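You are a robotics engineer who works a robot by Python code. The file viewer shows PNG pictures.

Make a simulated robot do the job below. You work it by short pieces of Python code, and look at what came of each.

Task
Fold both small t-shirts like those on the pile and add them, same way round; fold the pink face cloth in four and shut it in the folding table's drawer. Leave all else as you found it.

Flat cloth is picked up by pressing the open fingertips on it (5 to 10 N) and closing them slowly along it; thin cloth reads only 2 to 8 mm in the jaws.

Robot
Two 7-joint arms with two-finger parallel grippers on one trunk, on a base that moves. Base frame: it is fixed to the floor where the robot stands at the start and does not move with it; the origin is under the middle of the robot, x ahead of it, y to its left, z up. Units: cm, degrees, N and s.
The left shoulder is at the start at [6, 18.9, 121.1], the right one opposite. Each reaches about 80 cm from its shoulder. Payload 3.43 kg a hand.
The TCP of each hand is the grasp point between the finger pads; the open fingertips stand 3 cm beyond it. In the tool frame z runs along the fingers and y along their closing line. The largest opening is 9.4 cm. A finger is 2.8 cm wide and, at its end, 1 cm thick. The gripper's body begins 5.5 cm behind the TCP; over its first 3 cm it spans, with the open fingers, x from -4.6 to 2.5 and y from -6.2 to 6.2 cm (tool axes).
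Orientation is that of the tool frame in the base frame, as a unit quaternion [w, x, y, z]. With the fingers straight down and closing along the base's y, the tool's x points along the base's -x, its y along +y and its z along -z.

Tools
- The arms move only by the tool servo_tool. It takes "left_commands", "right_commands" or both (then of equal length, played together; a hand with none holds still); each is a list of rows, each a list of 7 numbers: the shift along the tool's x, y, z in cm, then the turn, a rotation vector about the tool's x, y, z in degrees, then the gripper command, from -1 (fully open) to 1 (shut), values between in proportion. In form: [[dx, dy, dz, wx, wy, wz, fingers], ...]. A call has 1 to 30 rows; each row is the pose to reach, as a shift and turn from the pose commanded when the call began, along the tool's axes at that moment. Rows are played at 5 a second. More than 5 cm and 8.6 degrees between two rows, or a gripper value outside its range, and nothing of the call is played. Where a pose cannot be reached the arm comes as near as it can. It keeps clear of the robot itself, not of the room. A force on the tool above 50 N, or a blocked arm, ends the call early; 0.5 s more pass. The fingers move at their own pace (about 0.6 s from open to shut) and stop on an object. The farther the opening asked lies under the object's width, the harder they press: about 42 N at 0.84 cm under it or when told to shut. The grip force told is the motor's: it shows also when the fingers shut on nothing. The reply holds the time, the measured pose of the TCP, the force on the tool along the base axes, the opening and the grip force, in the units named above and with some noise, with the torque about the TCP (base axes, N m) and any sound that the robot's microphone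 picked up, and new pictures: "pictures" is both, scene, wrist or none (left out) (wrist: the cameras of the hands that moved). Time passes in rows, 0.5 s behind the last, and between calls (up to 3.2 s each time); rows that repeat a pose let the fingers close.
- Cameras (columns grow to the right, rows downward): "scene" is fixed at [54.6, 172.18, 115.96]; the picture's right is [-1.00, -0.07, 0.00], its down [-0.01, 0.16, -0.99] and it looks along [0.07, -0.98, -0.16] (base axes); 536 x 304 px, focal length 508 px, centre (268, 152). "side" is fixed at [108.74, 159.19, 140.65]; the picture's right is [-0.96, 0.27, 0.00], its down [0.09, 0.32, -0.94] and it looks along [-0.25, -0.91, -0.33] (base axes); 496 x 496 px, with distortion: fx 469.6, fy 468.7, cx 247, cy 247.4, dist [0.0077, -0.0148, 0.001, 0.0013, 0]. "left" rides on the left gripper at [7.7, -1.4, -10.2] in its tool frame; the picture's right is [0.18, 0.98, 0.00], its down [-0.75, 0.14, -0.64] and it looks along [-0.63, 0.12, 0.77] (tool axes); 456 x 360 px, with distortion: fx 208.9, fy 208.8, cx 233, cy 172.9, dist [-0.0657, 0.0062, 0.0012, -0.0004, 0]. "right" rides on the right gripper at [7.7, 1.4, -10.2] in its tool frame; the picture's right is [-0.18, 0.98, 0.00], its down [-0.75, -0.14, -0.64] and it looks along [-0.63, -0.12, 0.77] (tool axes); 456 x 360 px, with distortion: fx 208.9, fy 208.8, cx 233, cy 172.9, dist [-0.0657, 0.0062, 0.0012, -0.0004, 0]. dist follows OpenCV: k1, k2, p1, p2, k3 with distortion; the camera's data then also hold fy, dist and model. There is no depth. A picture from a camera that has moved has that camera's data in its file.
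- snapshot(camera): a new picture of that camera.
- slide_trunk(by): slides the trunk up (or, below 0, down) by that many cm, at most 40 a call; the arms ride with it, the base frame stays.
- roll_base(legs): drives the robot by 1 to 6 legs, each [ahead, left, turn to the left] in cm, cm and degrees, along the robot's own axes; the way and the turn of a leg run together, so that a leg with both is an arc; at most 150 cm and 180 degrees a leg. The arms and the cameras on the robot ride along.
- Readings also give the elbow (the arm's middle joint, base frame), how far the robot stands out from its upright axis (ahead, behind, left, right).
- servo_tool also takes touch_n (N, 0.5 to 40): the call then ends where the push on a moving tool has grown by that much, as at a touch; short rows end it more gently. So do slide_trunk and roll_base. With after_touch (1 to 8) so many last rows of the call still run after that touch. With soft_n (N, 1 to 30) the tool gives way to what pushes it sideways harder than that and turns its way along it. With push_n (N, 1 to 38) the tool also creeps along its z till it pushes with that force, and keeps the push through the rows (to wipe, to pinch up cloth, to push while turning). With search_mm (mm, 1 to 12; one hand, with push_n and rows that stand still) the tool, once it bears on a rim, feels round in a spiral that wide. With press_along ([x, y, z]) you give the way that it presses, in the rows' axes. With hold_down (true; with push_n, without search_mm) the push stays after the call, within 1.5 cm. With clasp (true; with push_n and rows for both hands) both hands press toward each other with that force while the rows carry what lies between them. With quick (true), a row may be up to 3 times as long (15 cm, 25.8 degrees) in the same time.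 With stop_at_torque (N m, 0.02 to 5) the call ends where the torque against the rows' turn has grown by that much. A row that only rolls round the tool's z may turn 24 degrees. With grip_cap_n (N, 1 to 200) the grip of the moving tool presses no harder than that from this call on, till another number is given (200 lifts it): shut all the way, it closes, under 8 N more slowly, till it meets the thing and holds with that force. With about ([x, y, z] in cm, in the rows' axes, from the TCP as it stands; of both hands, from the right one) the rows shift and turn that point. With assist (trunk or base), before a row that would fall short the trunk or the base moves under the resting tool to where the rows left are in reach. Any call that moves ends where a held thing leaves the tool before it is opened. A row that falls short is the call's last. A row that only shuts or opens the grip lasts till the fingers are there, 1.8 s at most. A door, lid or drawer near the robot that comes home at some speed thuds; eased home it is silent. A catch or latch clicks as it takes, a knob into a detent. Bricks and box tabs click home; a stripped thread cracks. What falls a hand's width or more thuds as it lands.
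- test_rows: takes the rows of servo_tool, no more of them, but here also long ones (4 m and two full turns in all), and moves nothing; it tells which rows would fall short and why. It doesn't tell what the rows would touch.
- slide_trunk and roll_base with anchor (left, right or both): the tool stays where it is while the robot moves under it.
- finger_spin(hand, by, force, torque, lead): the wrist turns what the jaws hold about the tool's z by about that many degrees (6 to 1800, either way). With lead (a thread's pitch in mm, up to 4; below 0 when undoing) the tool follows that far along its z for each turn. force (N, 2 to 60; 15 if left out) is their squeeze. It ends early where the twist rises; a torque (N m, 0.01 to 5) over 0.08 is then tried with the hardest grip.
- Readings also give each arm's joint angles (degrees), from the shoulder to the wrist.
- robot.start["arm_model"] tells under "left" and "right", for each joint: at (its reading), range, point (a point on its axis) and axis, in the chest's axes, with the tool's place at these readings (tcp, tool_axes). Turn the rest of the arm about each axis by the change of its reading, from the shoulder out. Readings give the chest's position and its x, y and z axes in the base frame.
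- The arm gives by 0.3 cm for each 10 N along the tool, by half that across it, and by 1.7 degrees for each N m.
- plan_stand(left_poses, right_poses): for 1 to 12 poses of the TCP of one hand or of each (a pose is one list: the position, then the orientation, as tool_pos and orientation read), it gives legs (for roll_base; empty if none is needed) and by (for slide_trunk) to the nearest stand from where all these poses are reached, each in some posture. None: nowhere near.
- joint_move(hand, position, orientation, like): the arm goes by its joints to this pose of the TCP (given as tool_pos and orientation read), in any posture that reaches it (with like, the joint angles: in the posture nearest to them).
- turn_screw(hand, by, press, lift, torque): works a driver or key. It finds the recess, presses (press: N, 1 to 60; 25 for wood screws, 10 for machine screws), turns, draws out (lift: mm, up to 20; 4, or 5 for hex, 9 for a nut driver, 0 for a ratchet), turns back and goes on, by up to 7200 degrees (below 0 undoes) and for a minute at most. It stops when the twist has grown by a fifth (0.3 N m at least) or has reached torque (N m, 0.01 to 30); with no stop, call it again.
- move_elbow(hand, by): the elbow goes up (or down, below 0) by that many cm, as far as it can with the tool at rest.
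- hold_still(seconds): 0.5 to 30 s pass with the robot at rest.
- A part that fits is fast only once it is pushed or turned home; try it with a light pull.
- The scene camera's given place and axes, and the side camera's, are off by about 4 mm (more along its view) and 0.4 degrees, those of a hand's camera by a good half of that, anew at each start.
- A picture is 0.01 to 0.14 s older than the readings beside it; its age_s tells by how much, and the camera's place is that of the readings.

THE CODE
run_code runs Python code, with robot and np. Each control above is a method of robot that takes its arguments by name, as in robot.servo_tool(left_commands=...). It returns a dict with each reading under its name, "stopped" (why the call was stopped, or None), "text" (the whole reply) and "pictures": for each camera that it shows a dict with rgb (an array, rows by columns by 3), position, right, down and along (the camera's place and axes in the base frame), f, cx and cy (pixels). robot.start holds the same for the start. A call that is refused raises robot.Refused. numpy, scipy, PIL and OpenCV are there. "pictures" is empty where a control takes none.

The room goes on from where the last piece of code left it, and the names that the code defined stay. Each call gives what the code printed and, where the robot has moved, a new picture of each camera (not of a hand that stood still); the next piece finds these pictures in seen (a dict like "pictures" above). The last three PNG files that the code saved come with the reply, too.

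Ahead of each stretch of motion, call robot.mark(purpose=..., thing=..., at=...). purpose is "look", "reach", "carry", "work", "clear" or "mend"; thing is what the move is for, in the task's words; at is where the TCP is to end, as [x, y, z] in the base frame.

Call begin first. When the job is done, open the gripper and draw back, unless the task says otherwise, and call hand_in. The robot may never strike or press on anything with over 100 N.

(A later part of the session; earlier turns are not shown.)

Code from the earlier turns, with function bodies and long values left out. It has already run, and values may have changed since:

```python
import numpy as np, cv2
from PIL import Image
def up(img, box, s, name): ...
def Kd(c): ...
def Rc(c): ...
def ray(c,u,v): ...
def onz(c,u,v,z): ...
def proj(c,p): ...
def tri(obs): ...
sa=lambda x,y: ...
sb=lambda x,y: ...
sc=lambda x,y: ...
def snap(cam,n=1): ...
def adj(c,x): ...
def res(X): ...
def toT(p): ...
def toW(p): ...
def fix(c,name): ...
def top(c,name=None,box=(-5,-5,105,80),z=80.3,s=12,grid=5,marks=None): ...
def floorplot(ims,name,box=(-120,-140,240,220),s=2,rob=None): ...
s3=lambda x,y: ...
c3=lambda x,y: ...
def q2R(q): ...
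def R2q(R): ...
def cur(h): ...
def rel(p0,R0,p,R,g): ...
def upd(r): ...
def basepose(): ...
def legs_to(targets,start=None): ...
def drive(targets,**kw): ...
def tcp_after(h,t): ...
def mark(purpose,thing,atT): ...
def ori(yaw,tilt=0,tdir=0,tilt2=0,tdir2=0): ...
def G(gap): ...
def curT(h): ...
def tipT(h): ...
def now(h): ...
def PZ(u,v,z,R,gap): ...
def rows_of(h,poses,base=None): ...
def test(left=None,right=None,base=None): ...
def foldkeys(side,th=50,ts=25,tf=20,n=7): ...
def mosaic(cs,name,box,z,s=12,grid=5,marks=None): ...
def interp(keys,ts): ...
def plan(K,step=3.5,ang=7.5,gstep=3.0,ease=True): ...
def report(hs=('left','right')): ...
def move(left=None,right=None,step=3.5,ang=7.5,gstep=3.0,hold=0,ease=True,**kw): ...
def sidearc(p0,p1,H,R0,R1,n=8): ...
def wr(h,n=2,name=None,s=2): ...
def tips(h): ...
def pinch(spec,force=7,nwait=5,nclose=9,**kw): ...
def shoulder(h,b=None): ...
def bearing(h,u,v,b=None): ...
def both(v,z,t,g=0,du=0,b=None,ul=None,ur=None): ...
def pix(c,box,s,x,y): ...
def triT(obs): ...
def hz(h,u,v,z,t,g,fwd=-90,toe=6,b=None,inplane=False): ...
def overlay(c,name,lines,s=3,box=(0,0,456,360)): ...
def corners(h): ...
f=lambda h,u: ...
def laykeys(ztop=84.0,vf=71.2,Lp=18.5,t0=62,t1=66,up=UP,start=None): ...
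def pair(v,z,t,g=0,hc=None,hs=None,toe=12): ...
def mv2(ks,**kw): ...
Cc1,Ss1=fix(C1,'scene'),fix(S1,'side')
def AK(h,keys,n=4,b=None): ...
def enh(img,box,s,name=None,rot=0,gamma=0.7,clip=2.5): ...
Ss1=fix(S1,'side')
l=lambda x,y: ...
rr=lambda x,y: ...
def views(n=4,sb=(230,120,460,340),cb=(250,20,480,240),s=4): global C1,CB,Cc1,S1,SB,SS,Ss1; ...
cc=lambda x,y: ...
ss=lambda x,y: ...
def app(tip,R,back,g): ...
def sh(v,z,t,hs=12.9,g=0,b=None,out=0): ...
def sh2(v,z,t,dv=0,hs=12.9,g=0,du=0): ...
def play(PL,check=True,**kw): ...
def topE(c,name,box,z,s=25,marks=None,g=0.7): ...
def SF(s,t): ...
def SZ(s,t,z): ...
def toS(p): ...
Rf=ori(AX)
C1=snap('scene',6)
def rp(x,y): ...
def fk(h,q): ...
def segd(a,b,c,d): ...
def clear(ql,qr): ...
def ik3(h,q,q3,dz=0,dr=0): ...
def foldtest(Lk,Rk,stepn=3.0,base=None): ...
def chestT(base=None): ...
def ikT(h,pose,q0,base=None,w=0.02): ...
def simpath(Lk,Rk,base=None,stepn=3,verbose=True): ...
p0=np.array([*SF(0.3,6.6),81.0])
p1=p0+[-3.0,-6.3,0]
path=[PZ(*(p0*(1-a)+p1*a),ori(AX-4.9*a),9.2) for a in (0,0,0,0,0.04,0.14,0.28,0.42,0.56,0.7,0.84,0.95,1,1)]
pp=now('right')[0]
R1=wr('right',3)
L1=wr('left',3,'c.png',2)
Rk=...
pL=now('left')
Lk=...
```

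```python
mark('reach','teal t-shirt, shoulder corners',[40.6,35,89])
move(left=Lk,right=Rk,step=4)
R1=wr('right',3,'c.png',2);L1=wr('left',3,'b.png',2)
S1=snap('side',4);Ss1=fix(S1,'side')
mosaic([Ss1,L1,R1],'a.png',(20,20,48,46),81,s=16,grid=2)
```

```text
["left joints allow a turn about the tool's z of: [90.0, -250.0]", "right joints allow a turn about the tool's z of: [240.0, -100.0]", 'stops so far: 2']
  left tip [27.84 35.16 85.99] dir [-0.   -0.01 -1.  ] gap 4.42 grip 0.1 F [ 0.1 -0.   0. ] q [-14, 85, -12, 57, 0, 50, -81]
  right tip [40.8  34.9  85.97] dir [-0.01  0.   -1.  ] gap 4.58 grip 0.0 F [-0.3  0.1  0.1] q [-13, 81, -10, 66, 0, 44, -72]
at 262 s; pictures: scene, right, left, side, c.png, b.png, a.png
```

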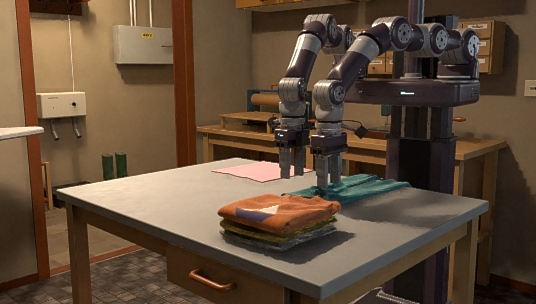

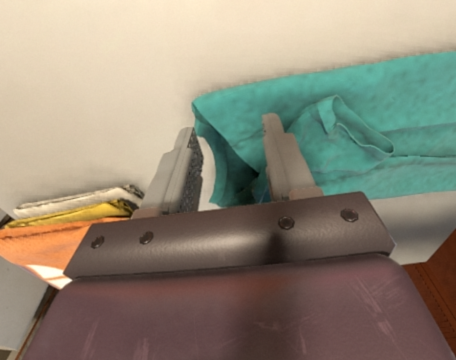

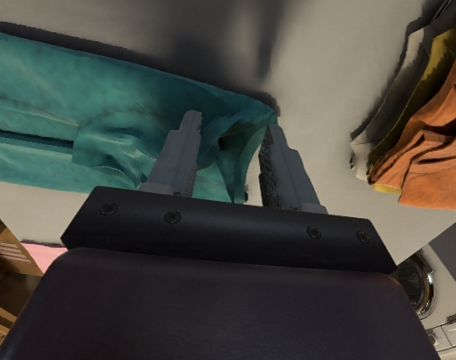

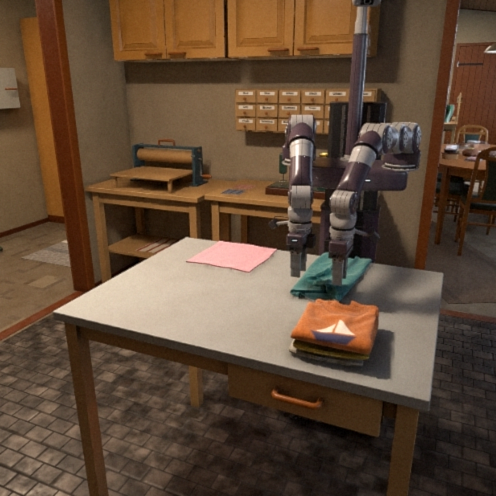

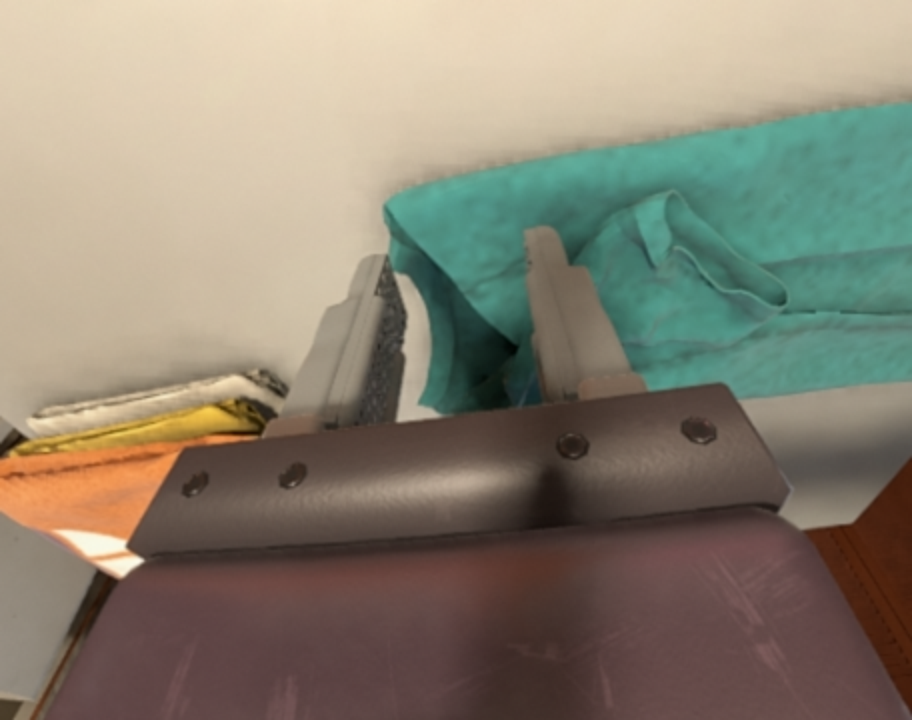

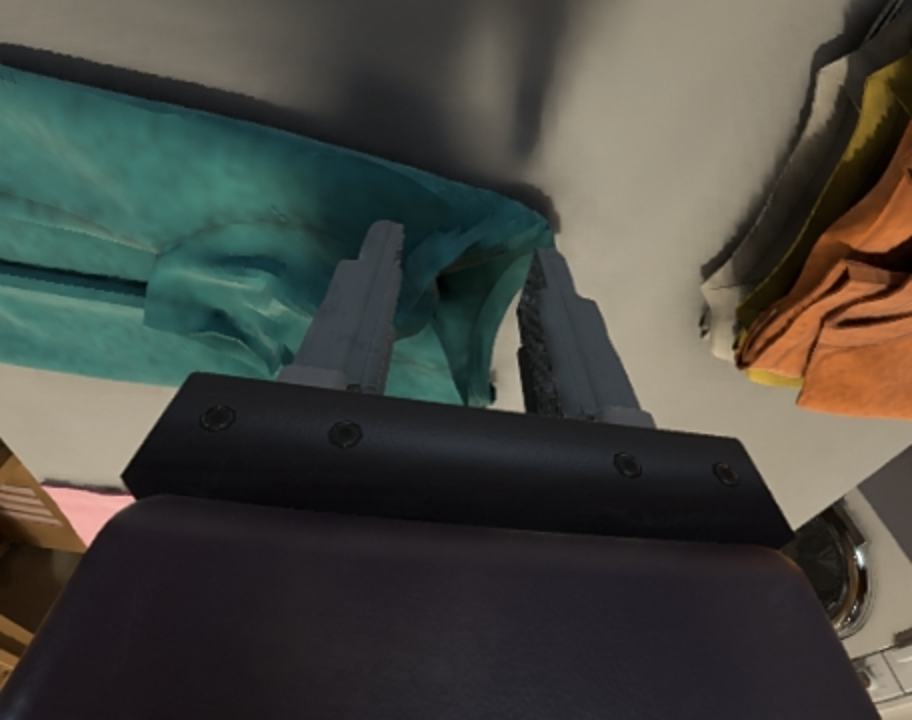

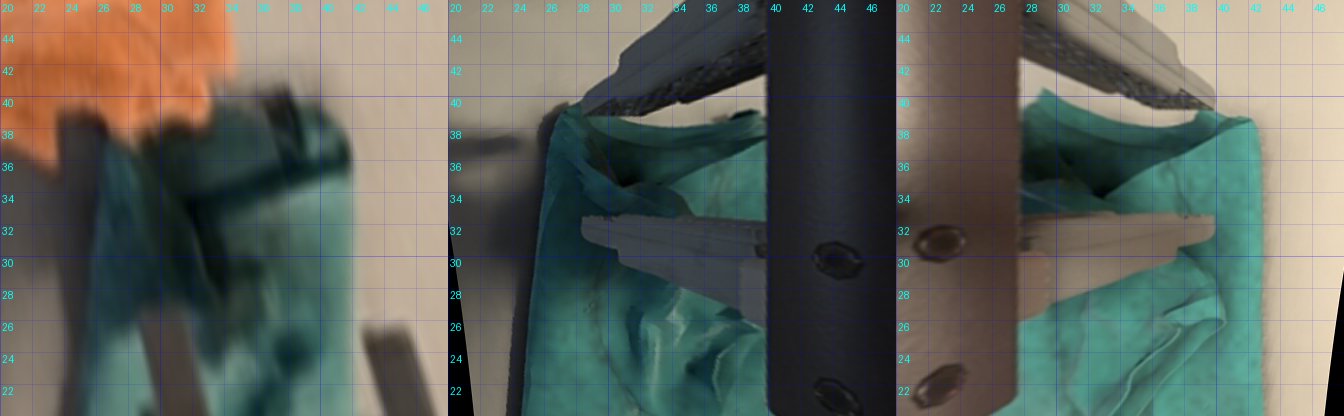

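```python
nb=(33.9,-42.3,90)
def HK(h,u,keys,b=None):
    return AK(h,[(u,v,z,0 if h=='left' else 180,t,g) for v,z,t,g in keys],n=2,b=b)
keys=[(8.2,91,12,0),(5.2,88.5,26,0),(3.6,85.5,38,0),(3.2,83.5,42,0)]
Lk=HK('left',27.0,keys,nb);Rk=HK('right',40.1,keys,nb)
print(test(left=Lk,right=Rk,base=nb))
print(np.round(simpath(Lk,Rk,base=nb,stepn=4,verbose=False),1))
mark('reach','teal t-shirt, shoulder corners',[41,35.9,83.5])
move(left=[PZ(27.9,36.2,83.6,ori(0),3.7),PZ(27.9,36.25,81.5,ori(0),3.7)],right=[PZ(41,35.8,83.6,ori(180),3.7),PZ(41,35.85,81.2,ori(180),3.7)],step=2.5)
pinch({'left':([27.9,36.25,81.1],270,1),'right':([41,35.85,80.8],270,1)},force=7,nwait=4,nclose=8)
R1=wr('right',3,'c.png',2);L1=wr('left',3,'b.png',2)
```

```text
every row is in reach
[15.2 14.5 13.8 13.3 13.2 13.3 13.4 13.4 13.6 13.8 14.  14.2 14.3]
["left joints allow a turn about the tool's z of: [90.0, -250.0]", "right joints allow a turn about the tool's z of: [240.0, -100.0]", 'stops so far: 2']
  left tip [27.93 36.32 81.5 ] dir [ 0.    0.01 -1.  ] gap 3.71 grip 0.0 F [-0.1 -0.1  0.4] q [-14, 96, -13, 43, 0, 53, -81]
  right tip [40.94 35.9  81.14] dir [-0. -0. -1.] gap 3.71 grip 0.0 F [-0.3 -0.1  0.3] q [-12, 91, -11, 53, 0, 47, -73]
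["left joints allow a turn about the tool's z of: [90.0, -250.0]", "right joints allow a turn about the tool's z of: [240.0, -100.0]", 'stops so far: 2']
  left tip [27.91 34.73 80.53] dir [ 0.    0.01 -1.  ] gap 0.58 grip 6.7 F [0.1 1.3 7. ] q [-14, 92, -10, 51, 0, 46, -81]
  right tip [40.88 34.36 80.1 ] dir [ 0.  0. -1.] gap 0.38 grip 7.7 F [-0.2  1.7  6.1] q [-13, 89, -9, 59, 0, 41, -72]
at 267 s; pictures: scene, right, left, side, c.png, b.png
```

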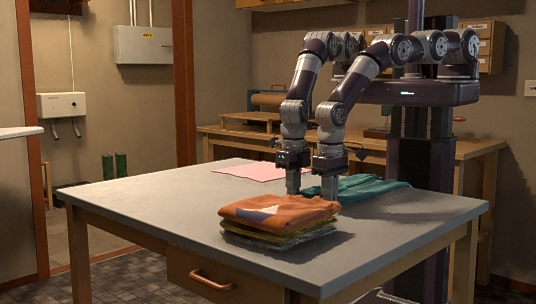

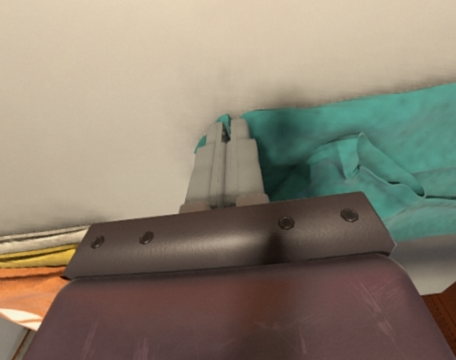

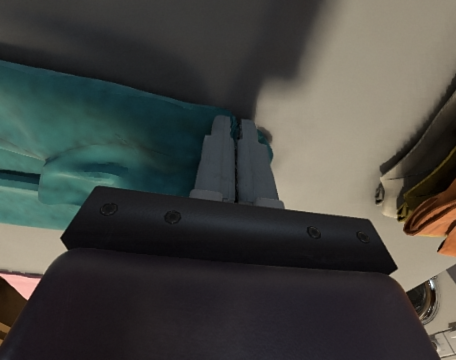

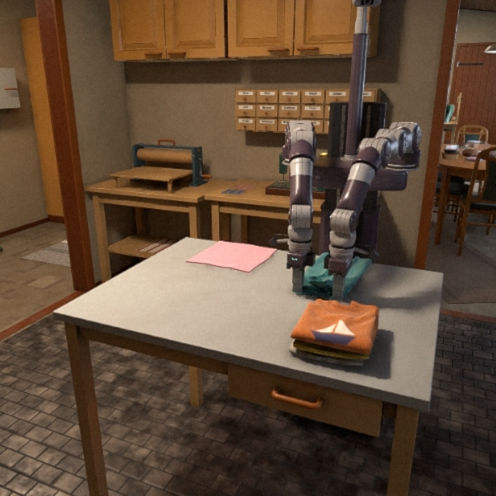

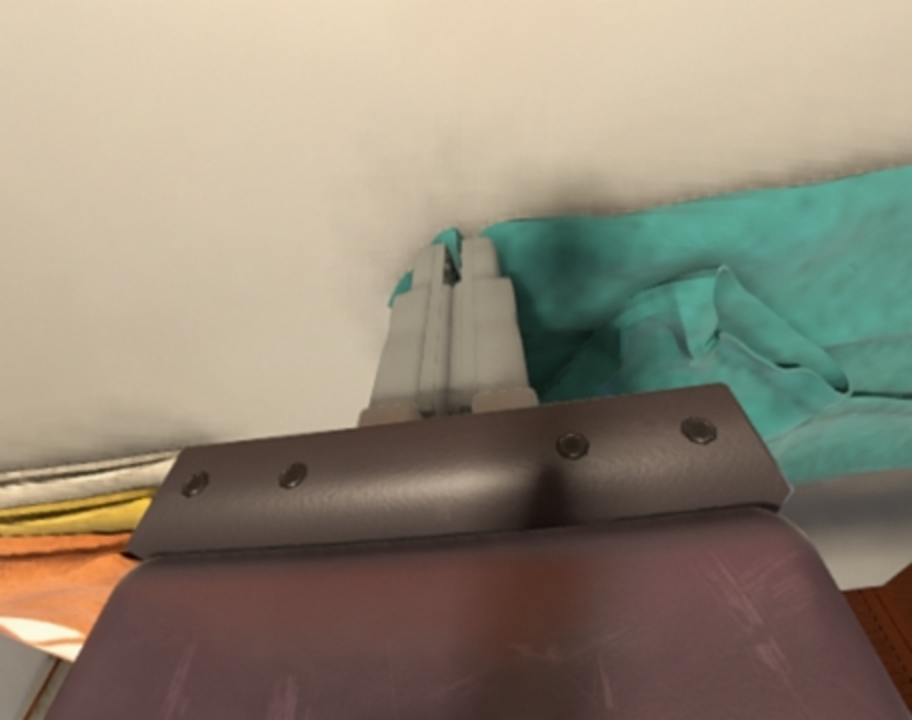

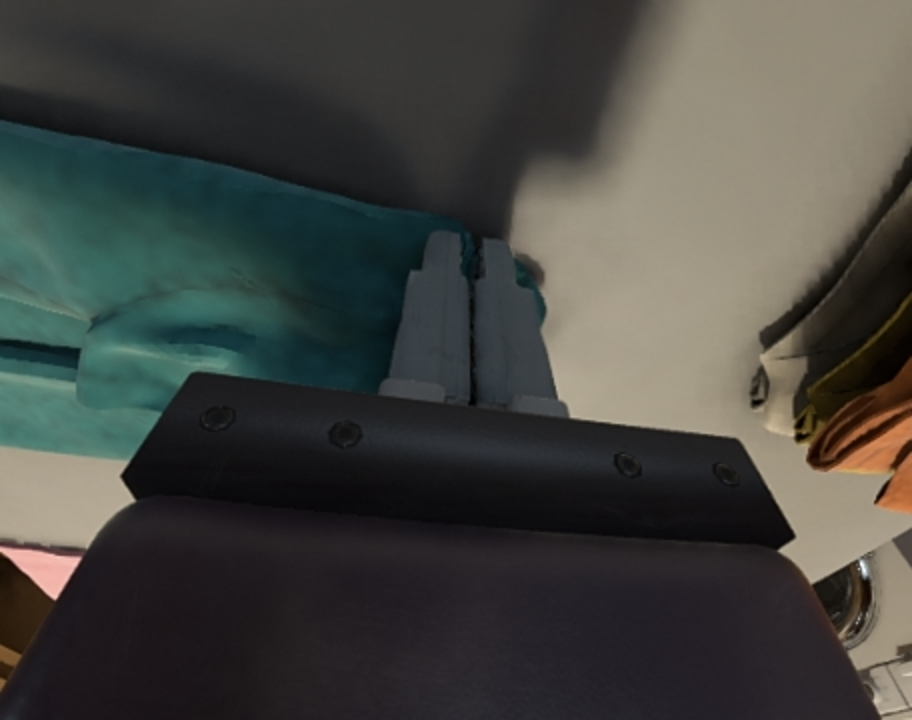

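```python
mark('work','teal t-shirt, fold in half',[40.1,3.2,86])
keys=[(34.2,82.2,0,0),(32.2,86.5,4,0),(27.3,91,10,0)]
move(left=HK('left',27.8,keys),right=HK('right',40.9,keys),step=2.6)
views()
```

```text
["left joints allow a turn about the tool's z of: [90.0, -250.0]", "right joints allow a turn about the tool's z of: [240.0, -100.0]", 'stops so far: 2']
  left tip [27.79 27.13 90.66] dir [ 0.03  0.16 -0.99] gap 0.32 grip 41.6 F [0.5 0.3 0.3] q [-15, 55, 1, 98, 0, 16, -79]
  right tip [41.01 27.25 90.61] dir [-0.06  0.16 -0.99] gap 0.35 grip 7.1 F [-0.6 -0.1 -0.1] q [-16, 54, 1, 101, 0, 14, -70]
at 269 s; pictures: scene, right, left, side, a.png, b.png
```

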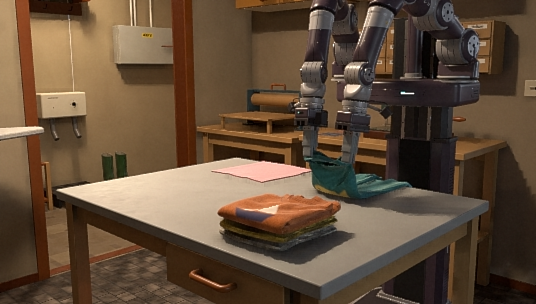

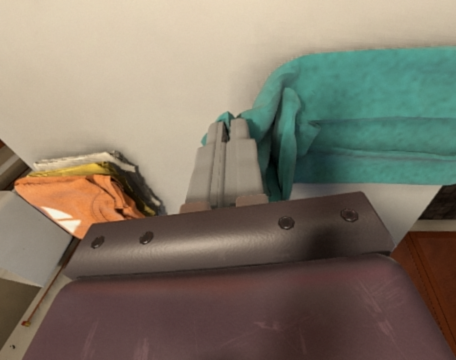

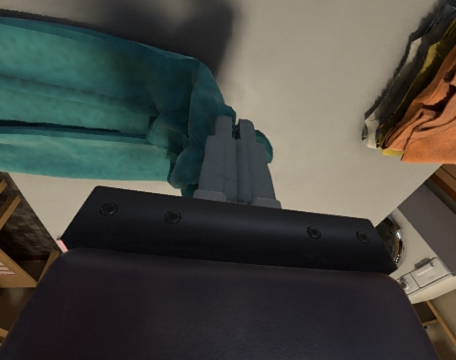

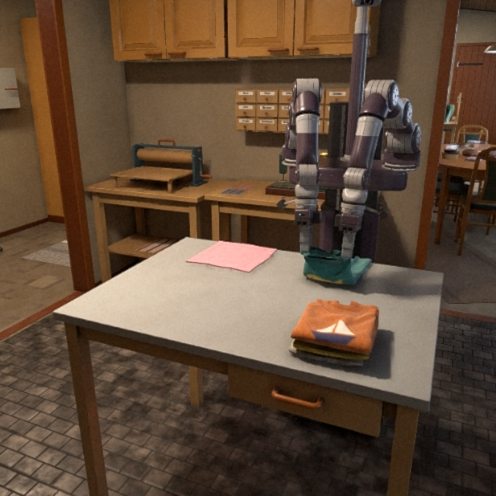

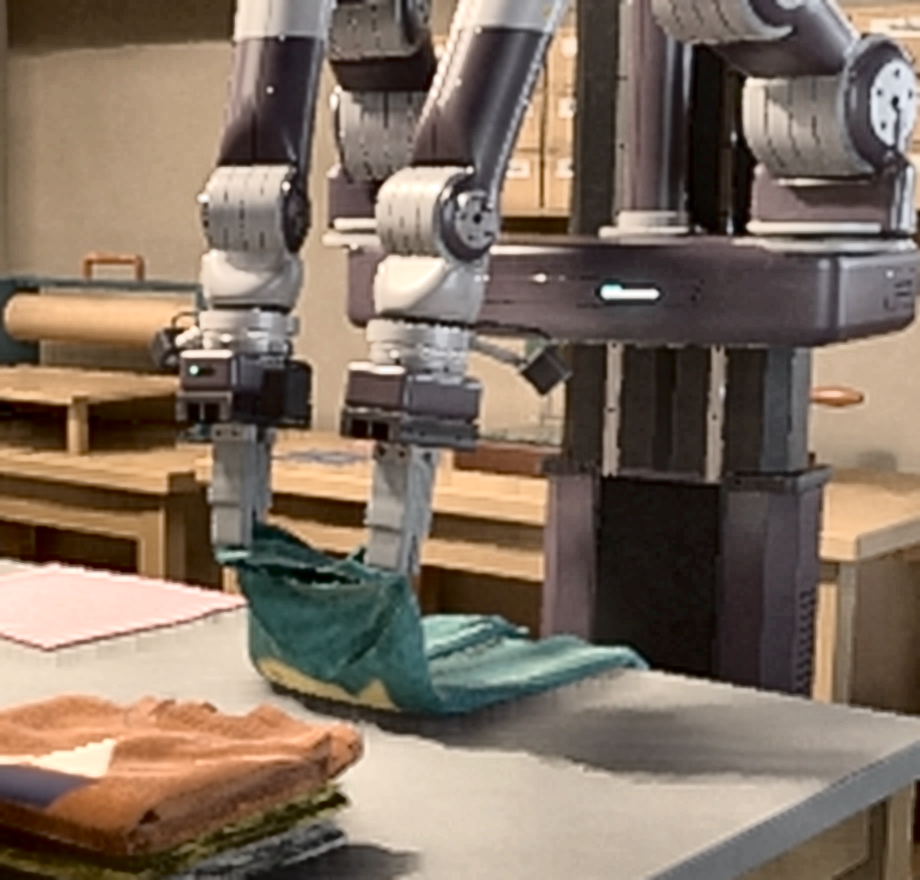

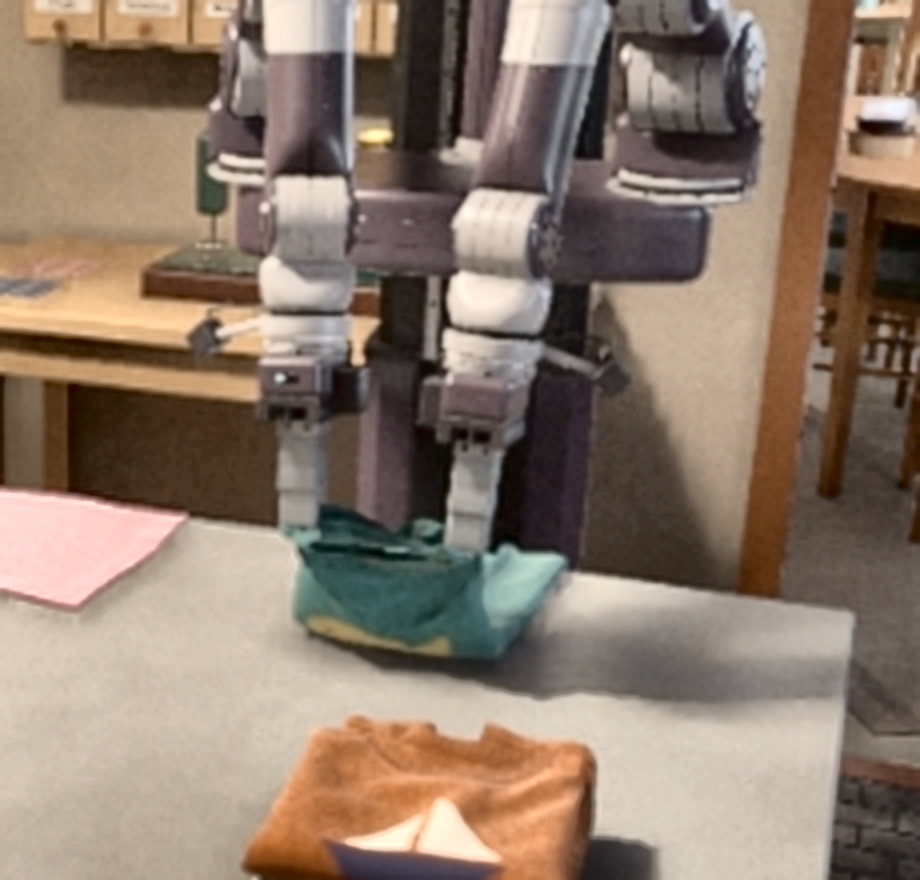

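```python
drive([(33.9,-41.8,90)])
report()
keys=[(7.8,90.3,14,0),(5.2,88.3,26,0),(3.8,85.5,38,0),(3.5,83.6,42,0)]
move(left=HK('left',27.0,keys),right=HK('right',40.1,keys),step=2.6)
R1=wr('right',3,'c.png',2);L1=wr('left',3)
views()
mosaic([Ss1,L1,R1],'a.png',(18,-10,48,26),81.5,s=14,grid=5)
```

```text
base [ 33.4 -42.1  89.6] None
  left tip [27.35  9.15 90.71] dir [ 0.04  0.16 -0.99] gap 0.32 grip 42.7 F [0.5 0.  0.1] q [-15, 55, 2, 98, -1, 15, -78]
  right tip [40.54  8.11 90.72] dir [-0.05  0.16 -0.99] gap 0.35 grip 6.4 F [-0.7 -0.1 -0.1] q [-16, 54, 1, 101, 0, 14, -70]
["left joints allow a turn about the tool's z of: [90.0, -240.0]", "right joints allow a turn about the tool's z of: [240.0, -100.0]", 'stops so far: 2']
  left tip [27.    3.71 83.49] dir [ 0.2   0.63 -0.75] gap 0.32 grip 42.0 F [-0.1  0.4  1.7] q [-16, 60, 24, 112, -1, -58, -73]
  right tip [40.12  3.7  83.48] dir [-0.2   0.64 -0.75] gap 0.35 grip 6.0 F [-0.8  0.2  0.3] q [-18, 59, 26, 110, 1, -57, -73]
at 276 s; pictures: scene, right, left, side, c.png, b.png, a.png
```

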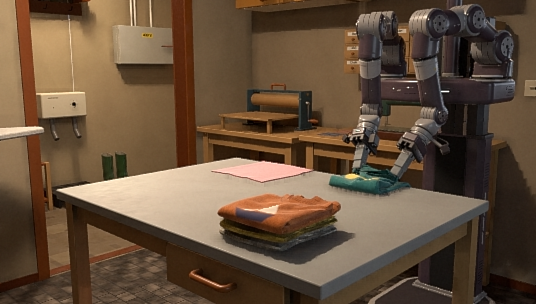

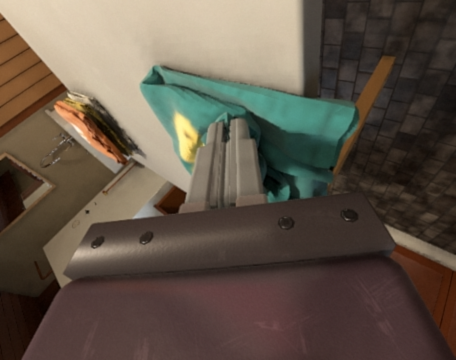

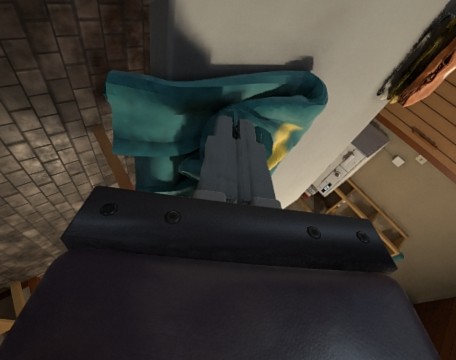

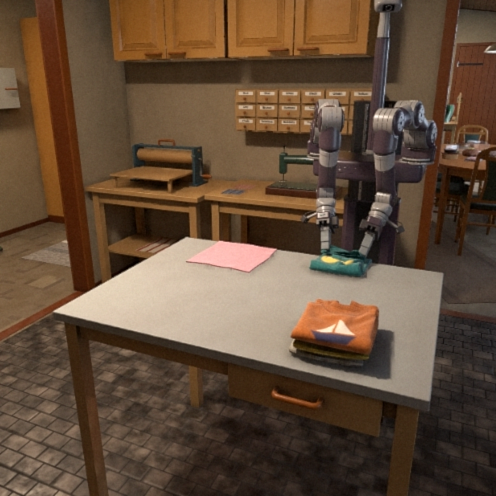

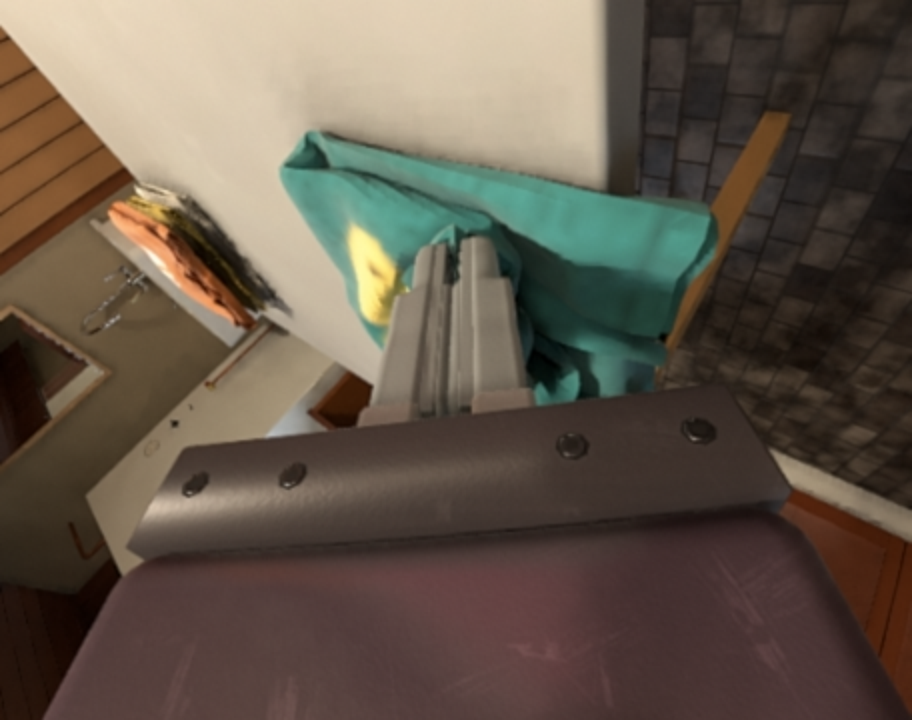

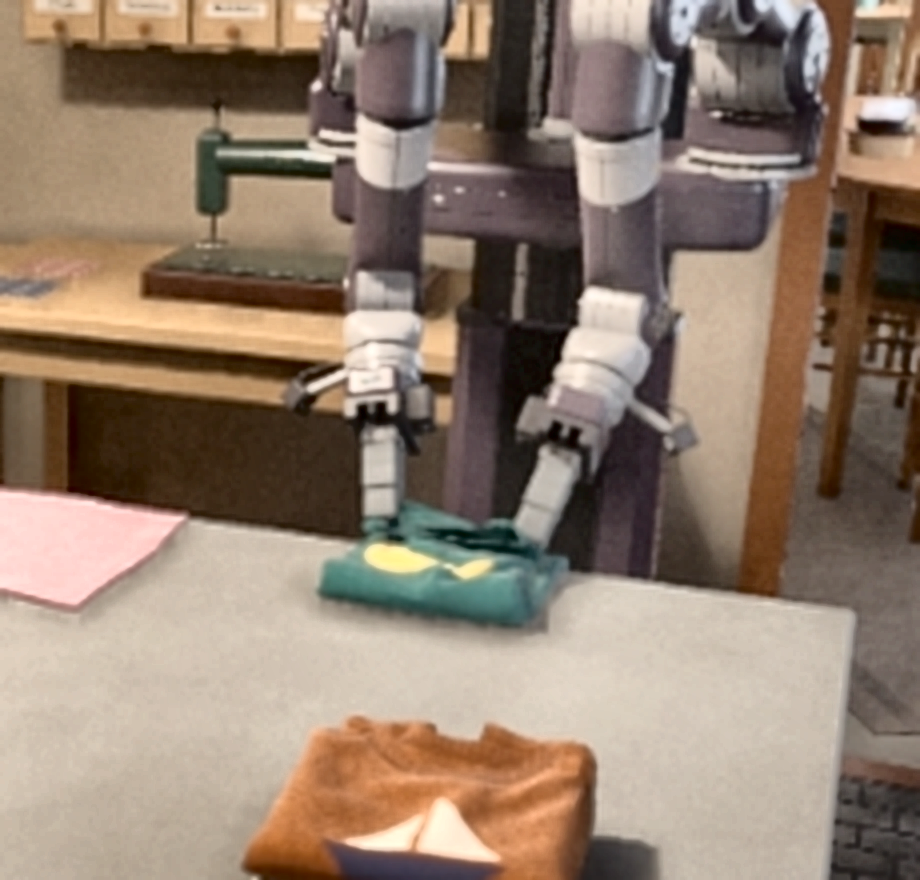

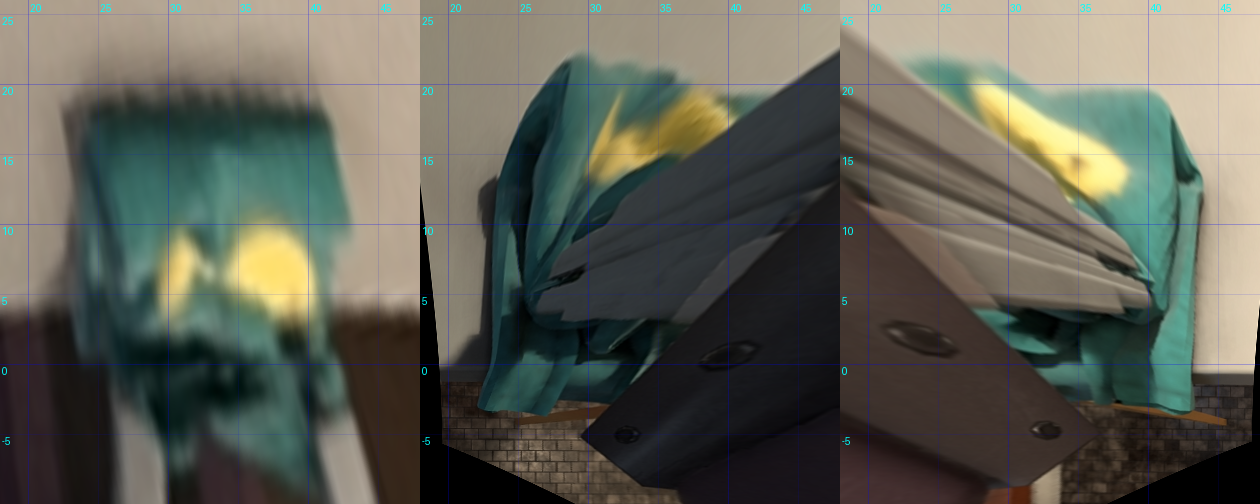

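```python
enh(L1['rgb'],(90,50,350,230),4,'a.png',gamma=0.6,clip=3)
enh(C1['rgb'],(320,150,420,205),10,'b.png',gamma=0.65,clip=3)
enh(S1['rgb'],(300,230,385,285),12,'c.png',gamma=0.75,clip=3)
```

```text
at 276 s; pictures: a.png, b.png, c.png
```

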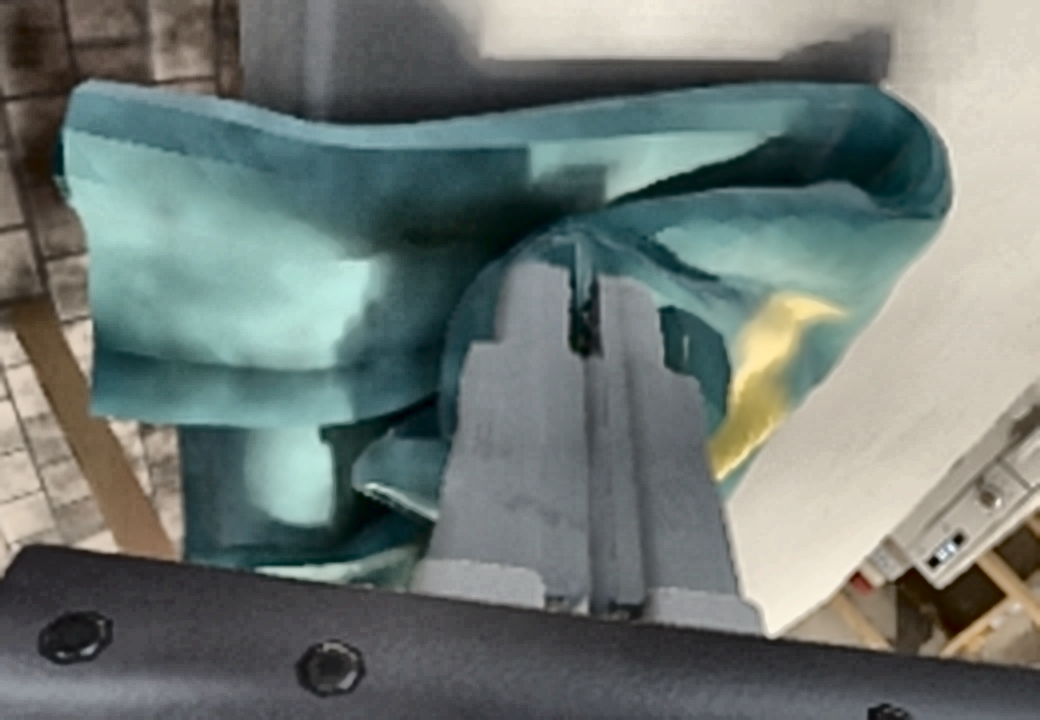

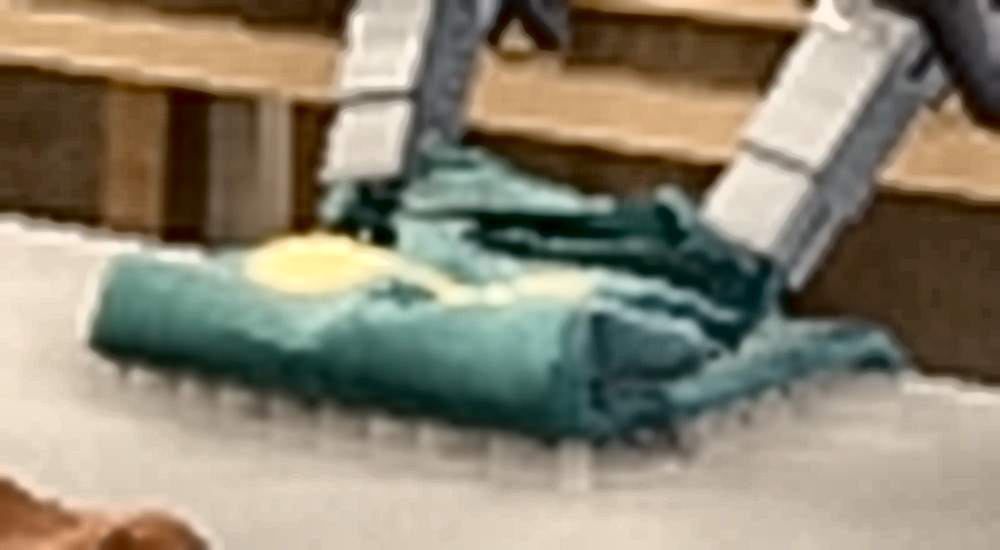

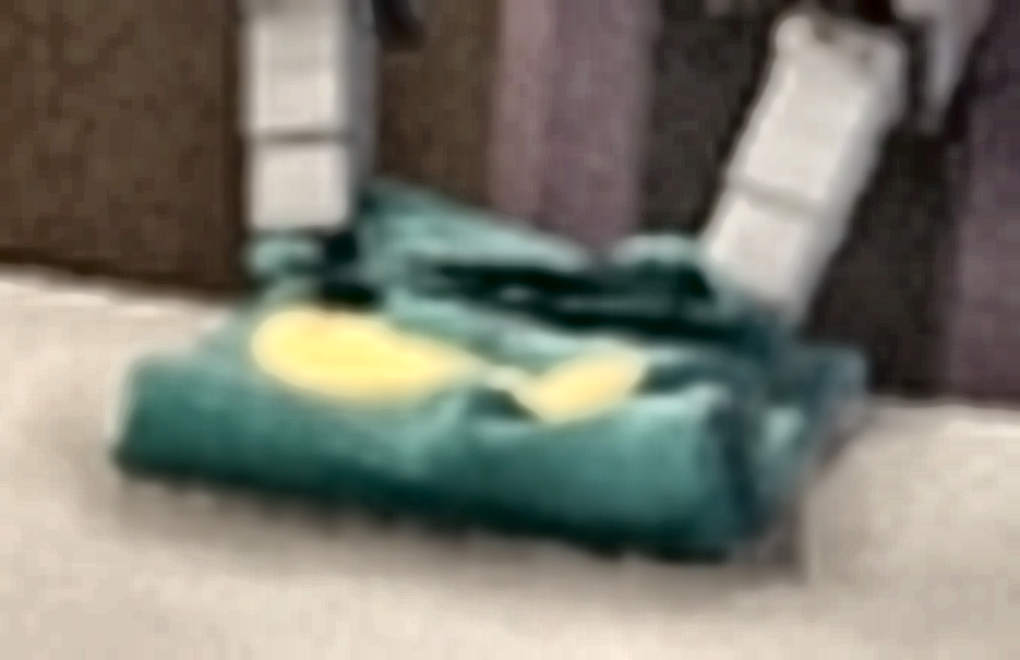

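```python
mark('clear','teal t-shirt, collar end',[40.1,-7,88])
keys=[(4.8,85.0,38,3.2),(5.7,84.6,20,4.2),(5.2,83.7,9,4.2),(1.2,83.2,7,4.2),(-3.2,82.9,7,4.2),(-6,85.5,14,4.6)]
Lk=HK('left',27.2,keys);Rk=HK('right',40.1,keys)
print(np.round(simpath(Lk,Rk,stepn=4,verbose=False),1))
move(left=Lk,right=Rk,step=2.6,gstep=2)
R1=wr('right',3);L1=wr('left',3)
views()
enh(C1['rgb'],(320,150,420,205),10,'b.png',gamma=0.65,clip=3)
Image.fromarray(np.vstack([np.array(Image.open('b.png')),cv2.resize(S1['rgb'][235:285,295:386],(1000,550),interpolation=cv2.INTER_CUBIC)])).save('b.png')
Image.fromarray(np.hstack([cv2.resize(L1['rgb'][:220],None,fx=1.6,fy=1.6),cv2.resize(R1['rgb'][:220],None,fx=1.6,fy=1.6)])).save('c.png')
mosaic([Ss1,L1,R1],'a.png',(18,-10,48,26),82.5,s=14,grid=5)
```

```text
[14.2 13.9 13.7 13.6 13.4 13.2 13.1 13.1 13.3 13.5]
["left joints allow a turn about the tool's z of: [100.0, -240.0]", "right joints allow a turn about the tool's z of: [240.0, -100.0]", 'stops so far: 2']
  left tip [27.18 -6.01 85.46] dir [ 0.09  0.23 -0.97] gap 4.54 grip 0.1 F [-0.3  0.   0.3] q [-22, 48, 20, 122, 0, -24, -68]
  right tip [40.18 -6.08 85.55] dir [-0.09  0.23 -0.97] gap 4.61 grip 0.1 F [-0.5 -0.   0.1] q [-23, 48, 19, 123, 0, -24, -68]
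at 281 s; pictures: scene, right, left, side, b.png, c.png, a.png
```

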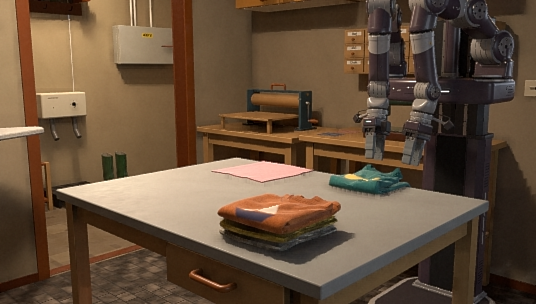

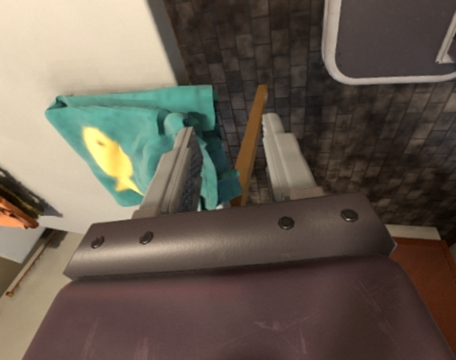

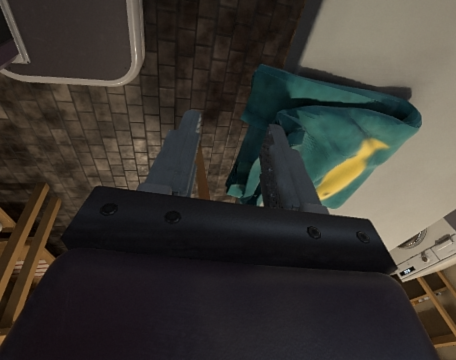

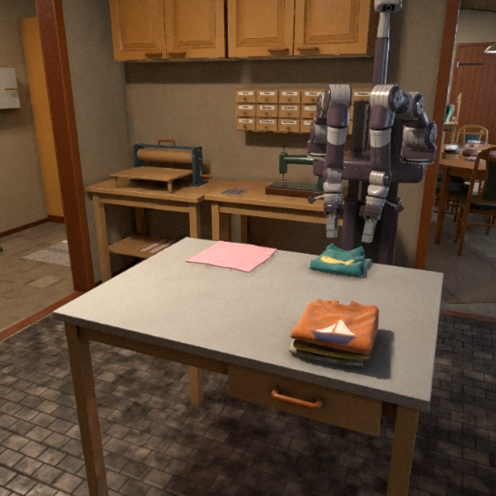

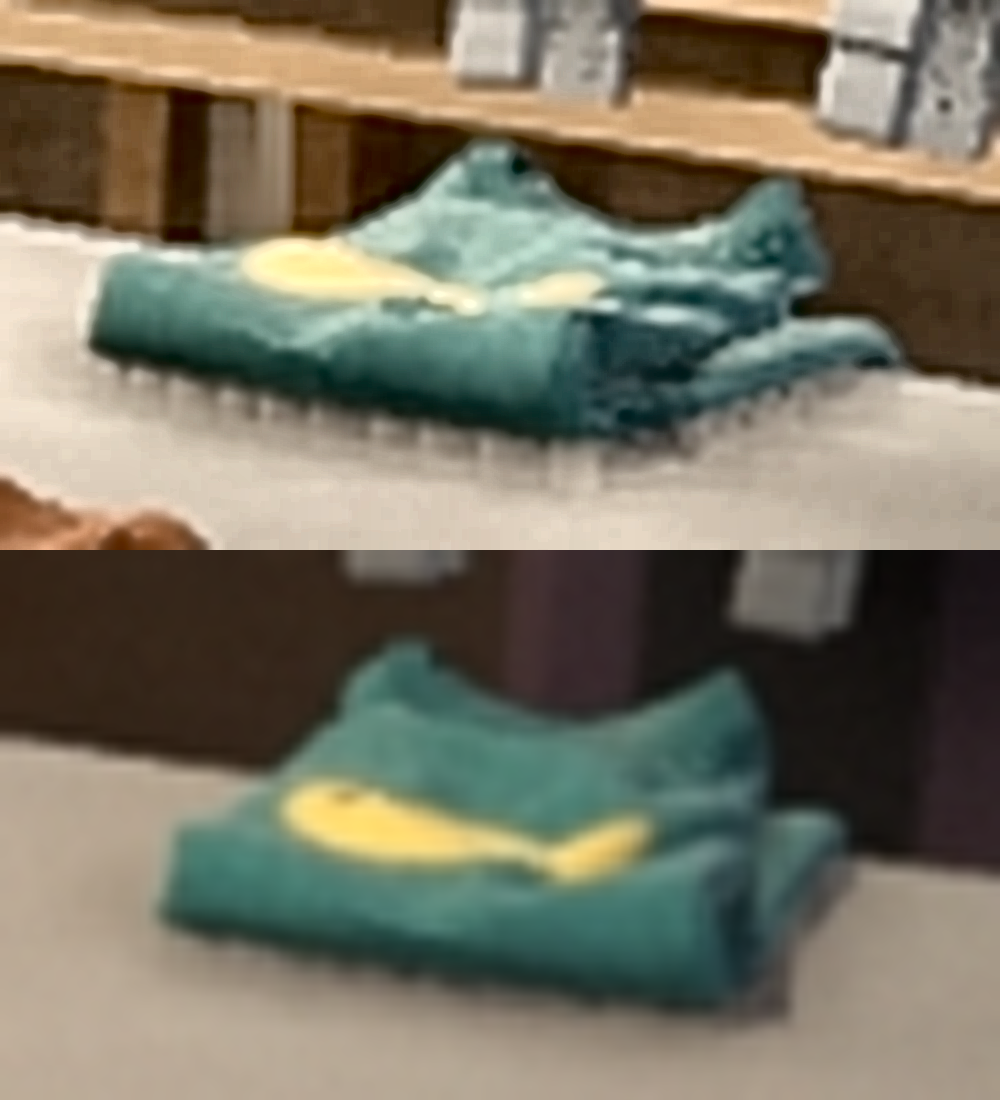

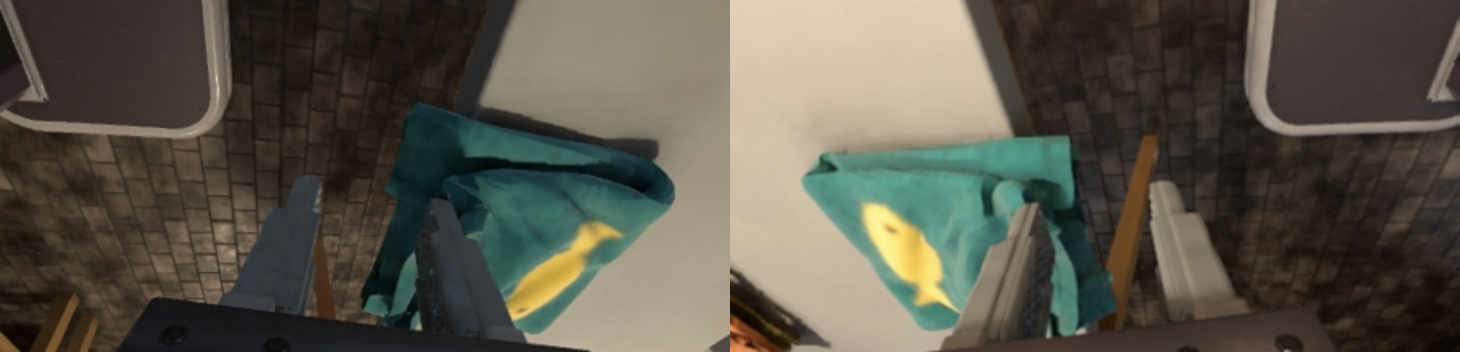

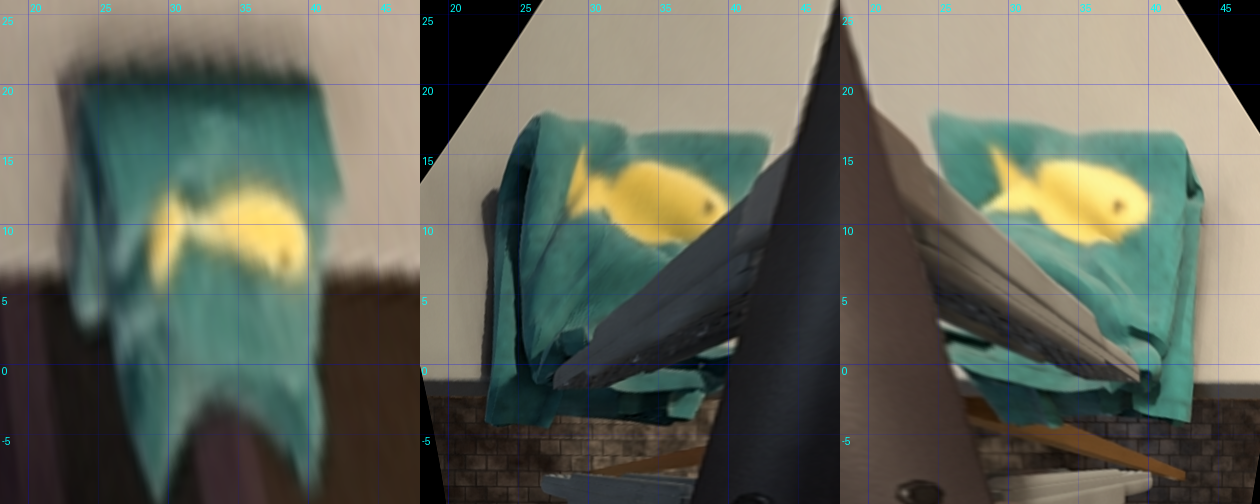

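```python
bc=(320,150,420,205);bs=(295,235,386,285);k=1000/91
print('R tuft',triT([pix(Cc1,bc,10,495,143),pix(Ss1,bs,k,410,643-550)]))
print('L tuft',triT([pix(Cc1,bc,10,785,180),pix(Ss1,bs,k,732,668-550)]))
print('eye',triT([(L1,*proj(L1,toW([[38.6,11.2,82.5]]))[0]),(R1,*proj(R1,toW([[37.9,11.3,82.5]]))[0])]))
enh(L1['rgb'],(215,50,430,215),5,'a.png',gamma=0.6,clip=3)
enh(R1['rgb'],(40,60,255,225),5,'b.png',gamma=0.8,clip=3)
```

```text
R tuft (array([38.5, -1.2, 85. ]), np.float64(0.1))
L tuft (array([27.9, -1. , 85.5]), np.float64(0.5))
eye (array([38.2, 10.8, 82.8]), np.float64(0.2))
at 281 s; pictures: a.png, b.png
```

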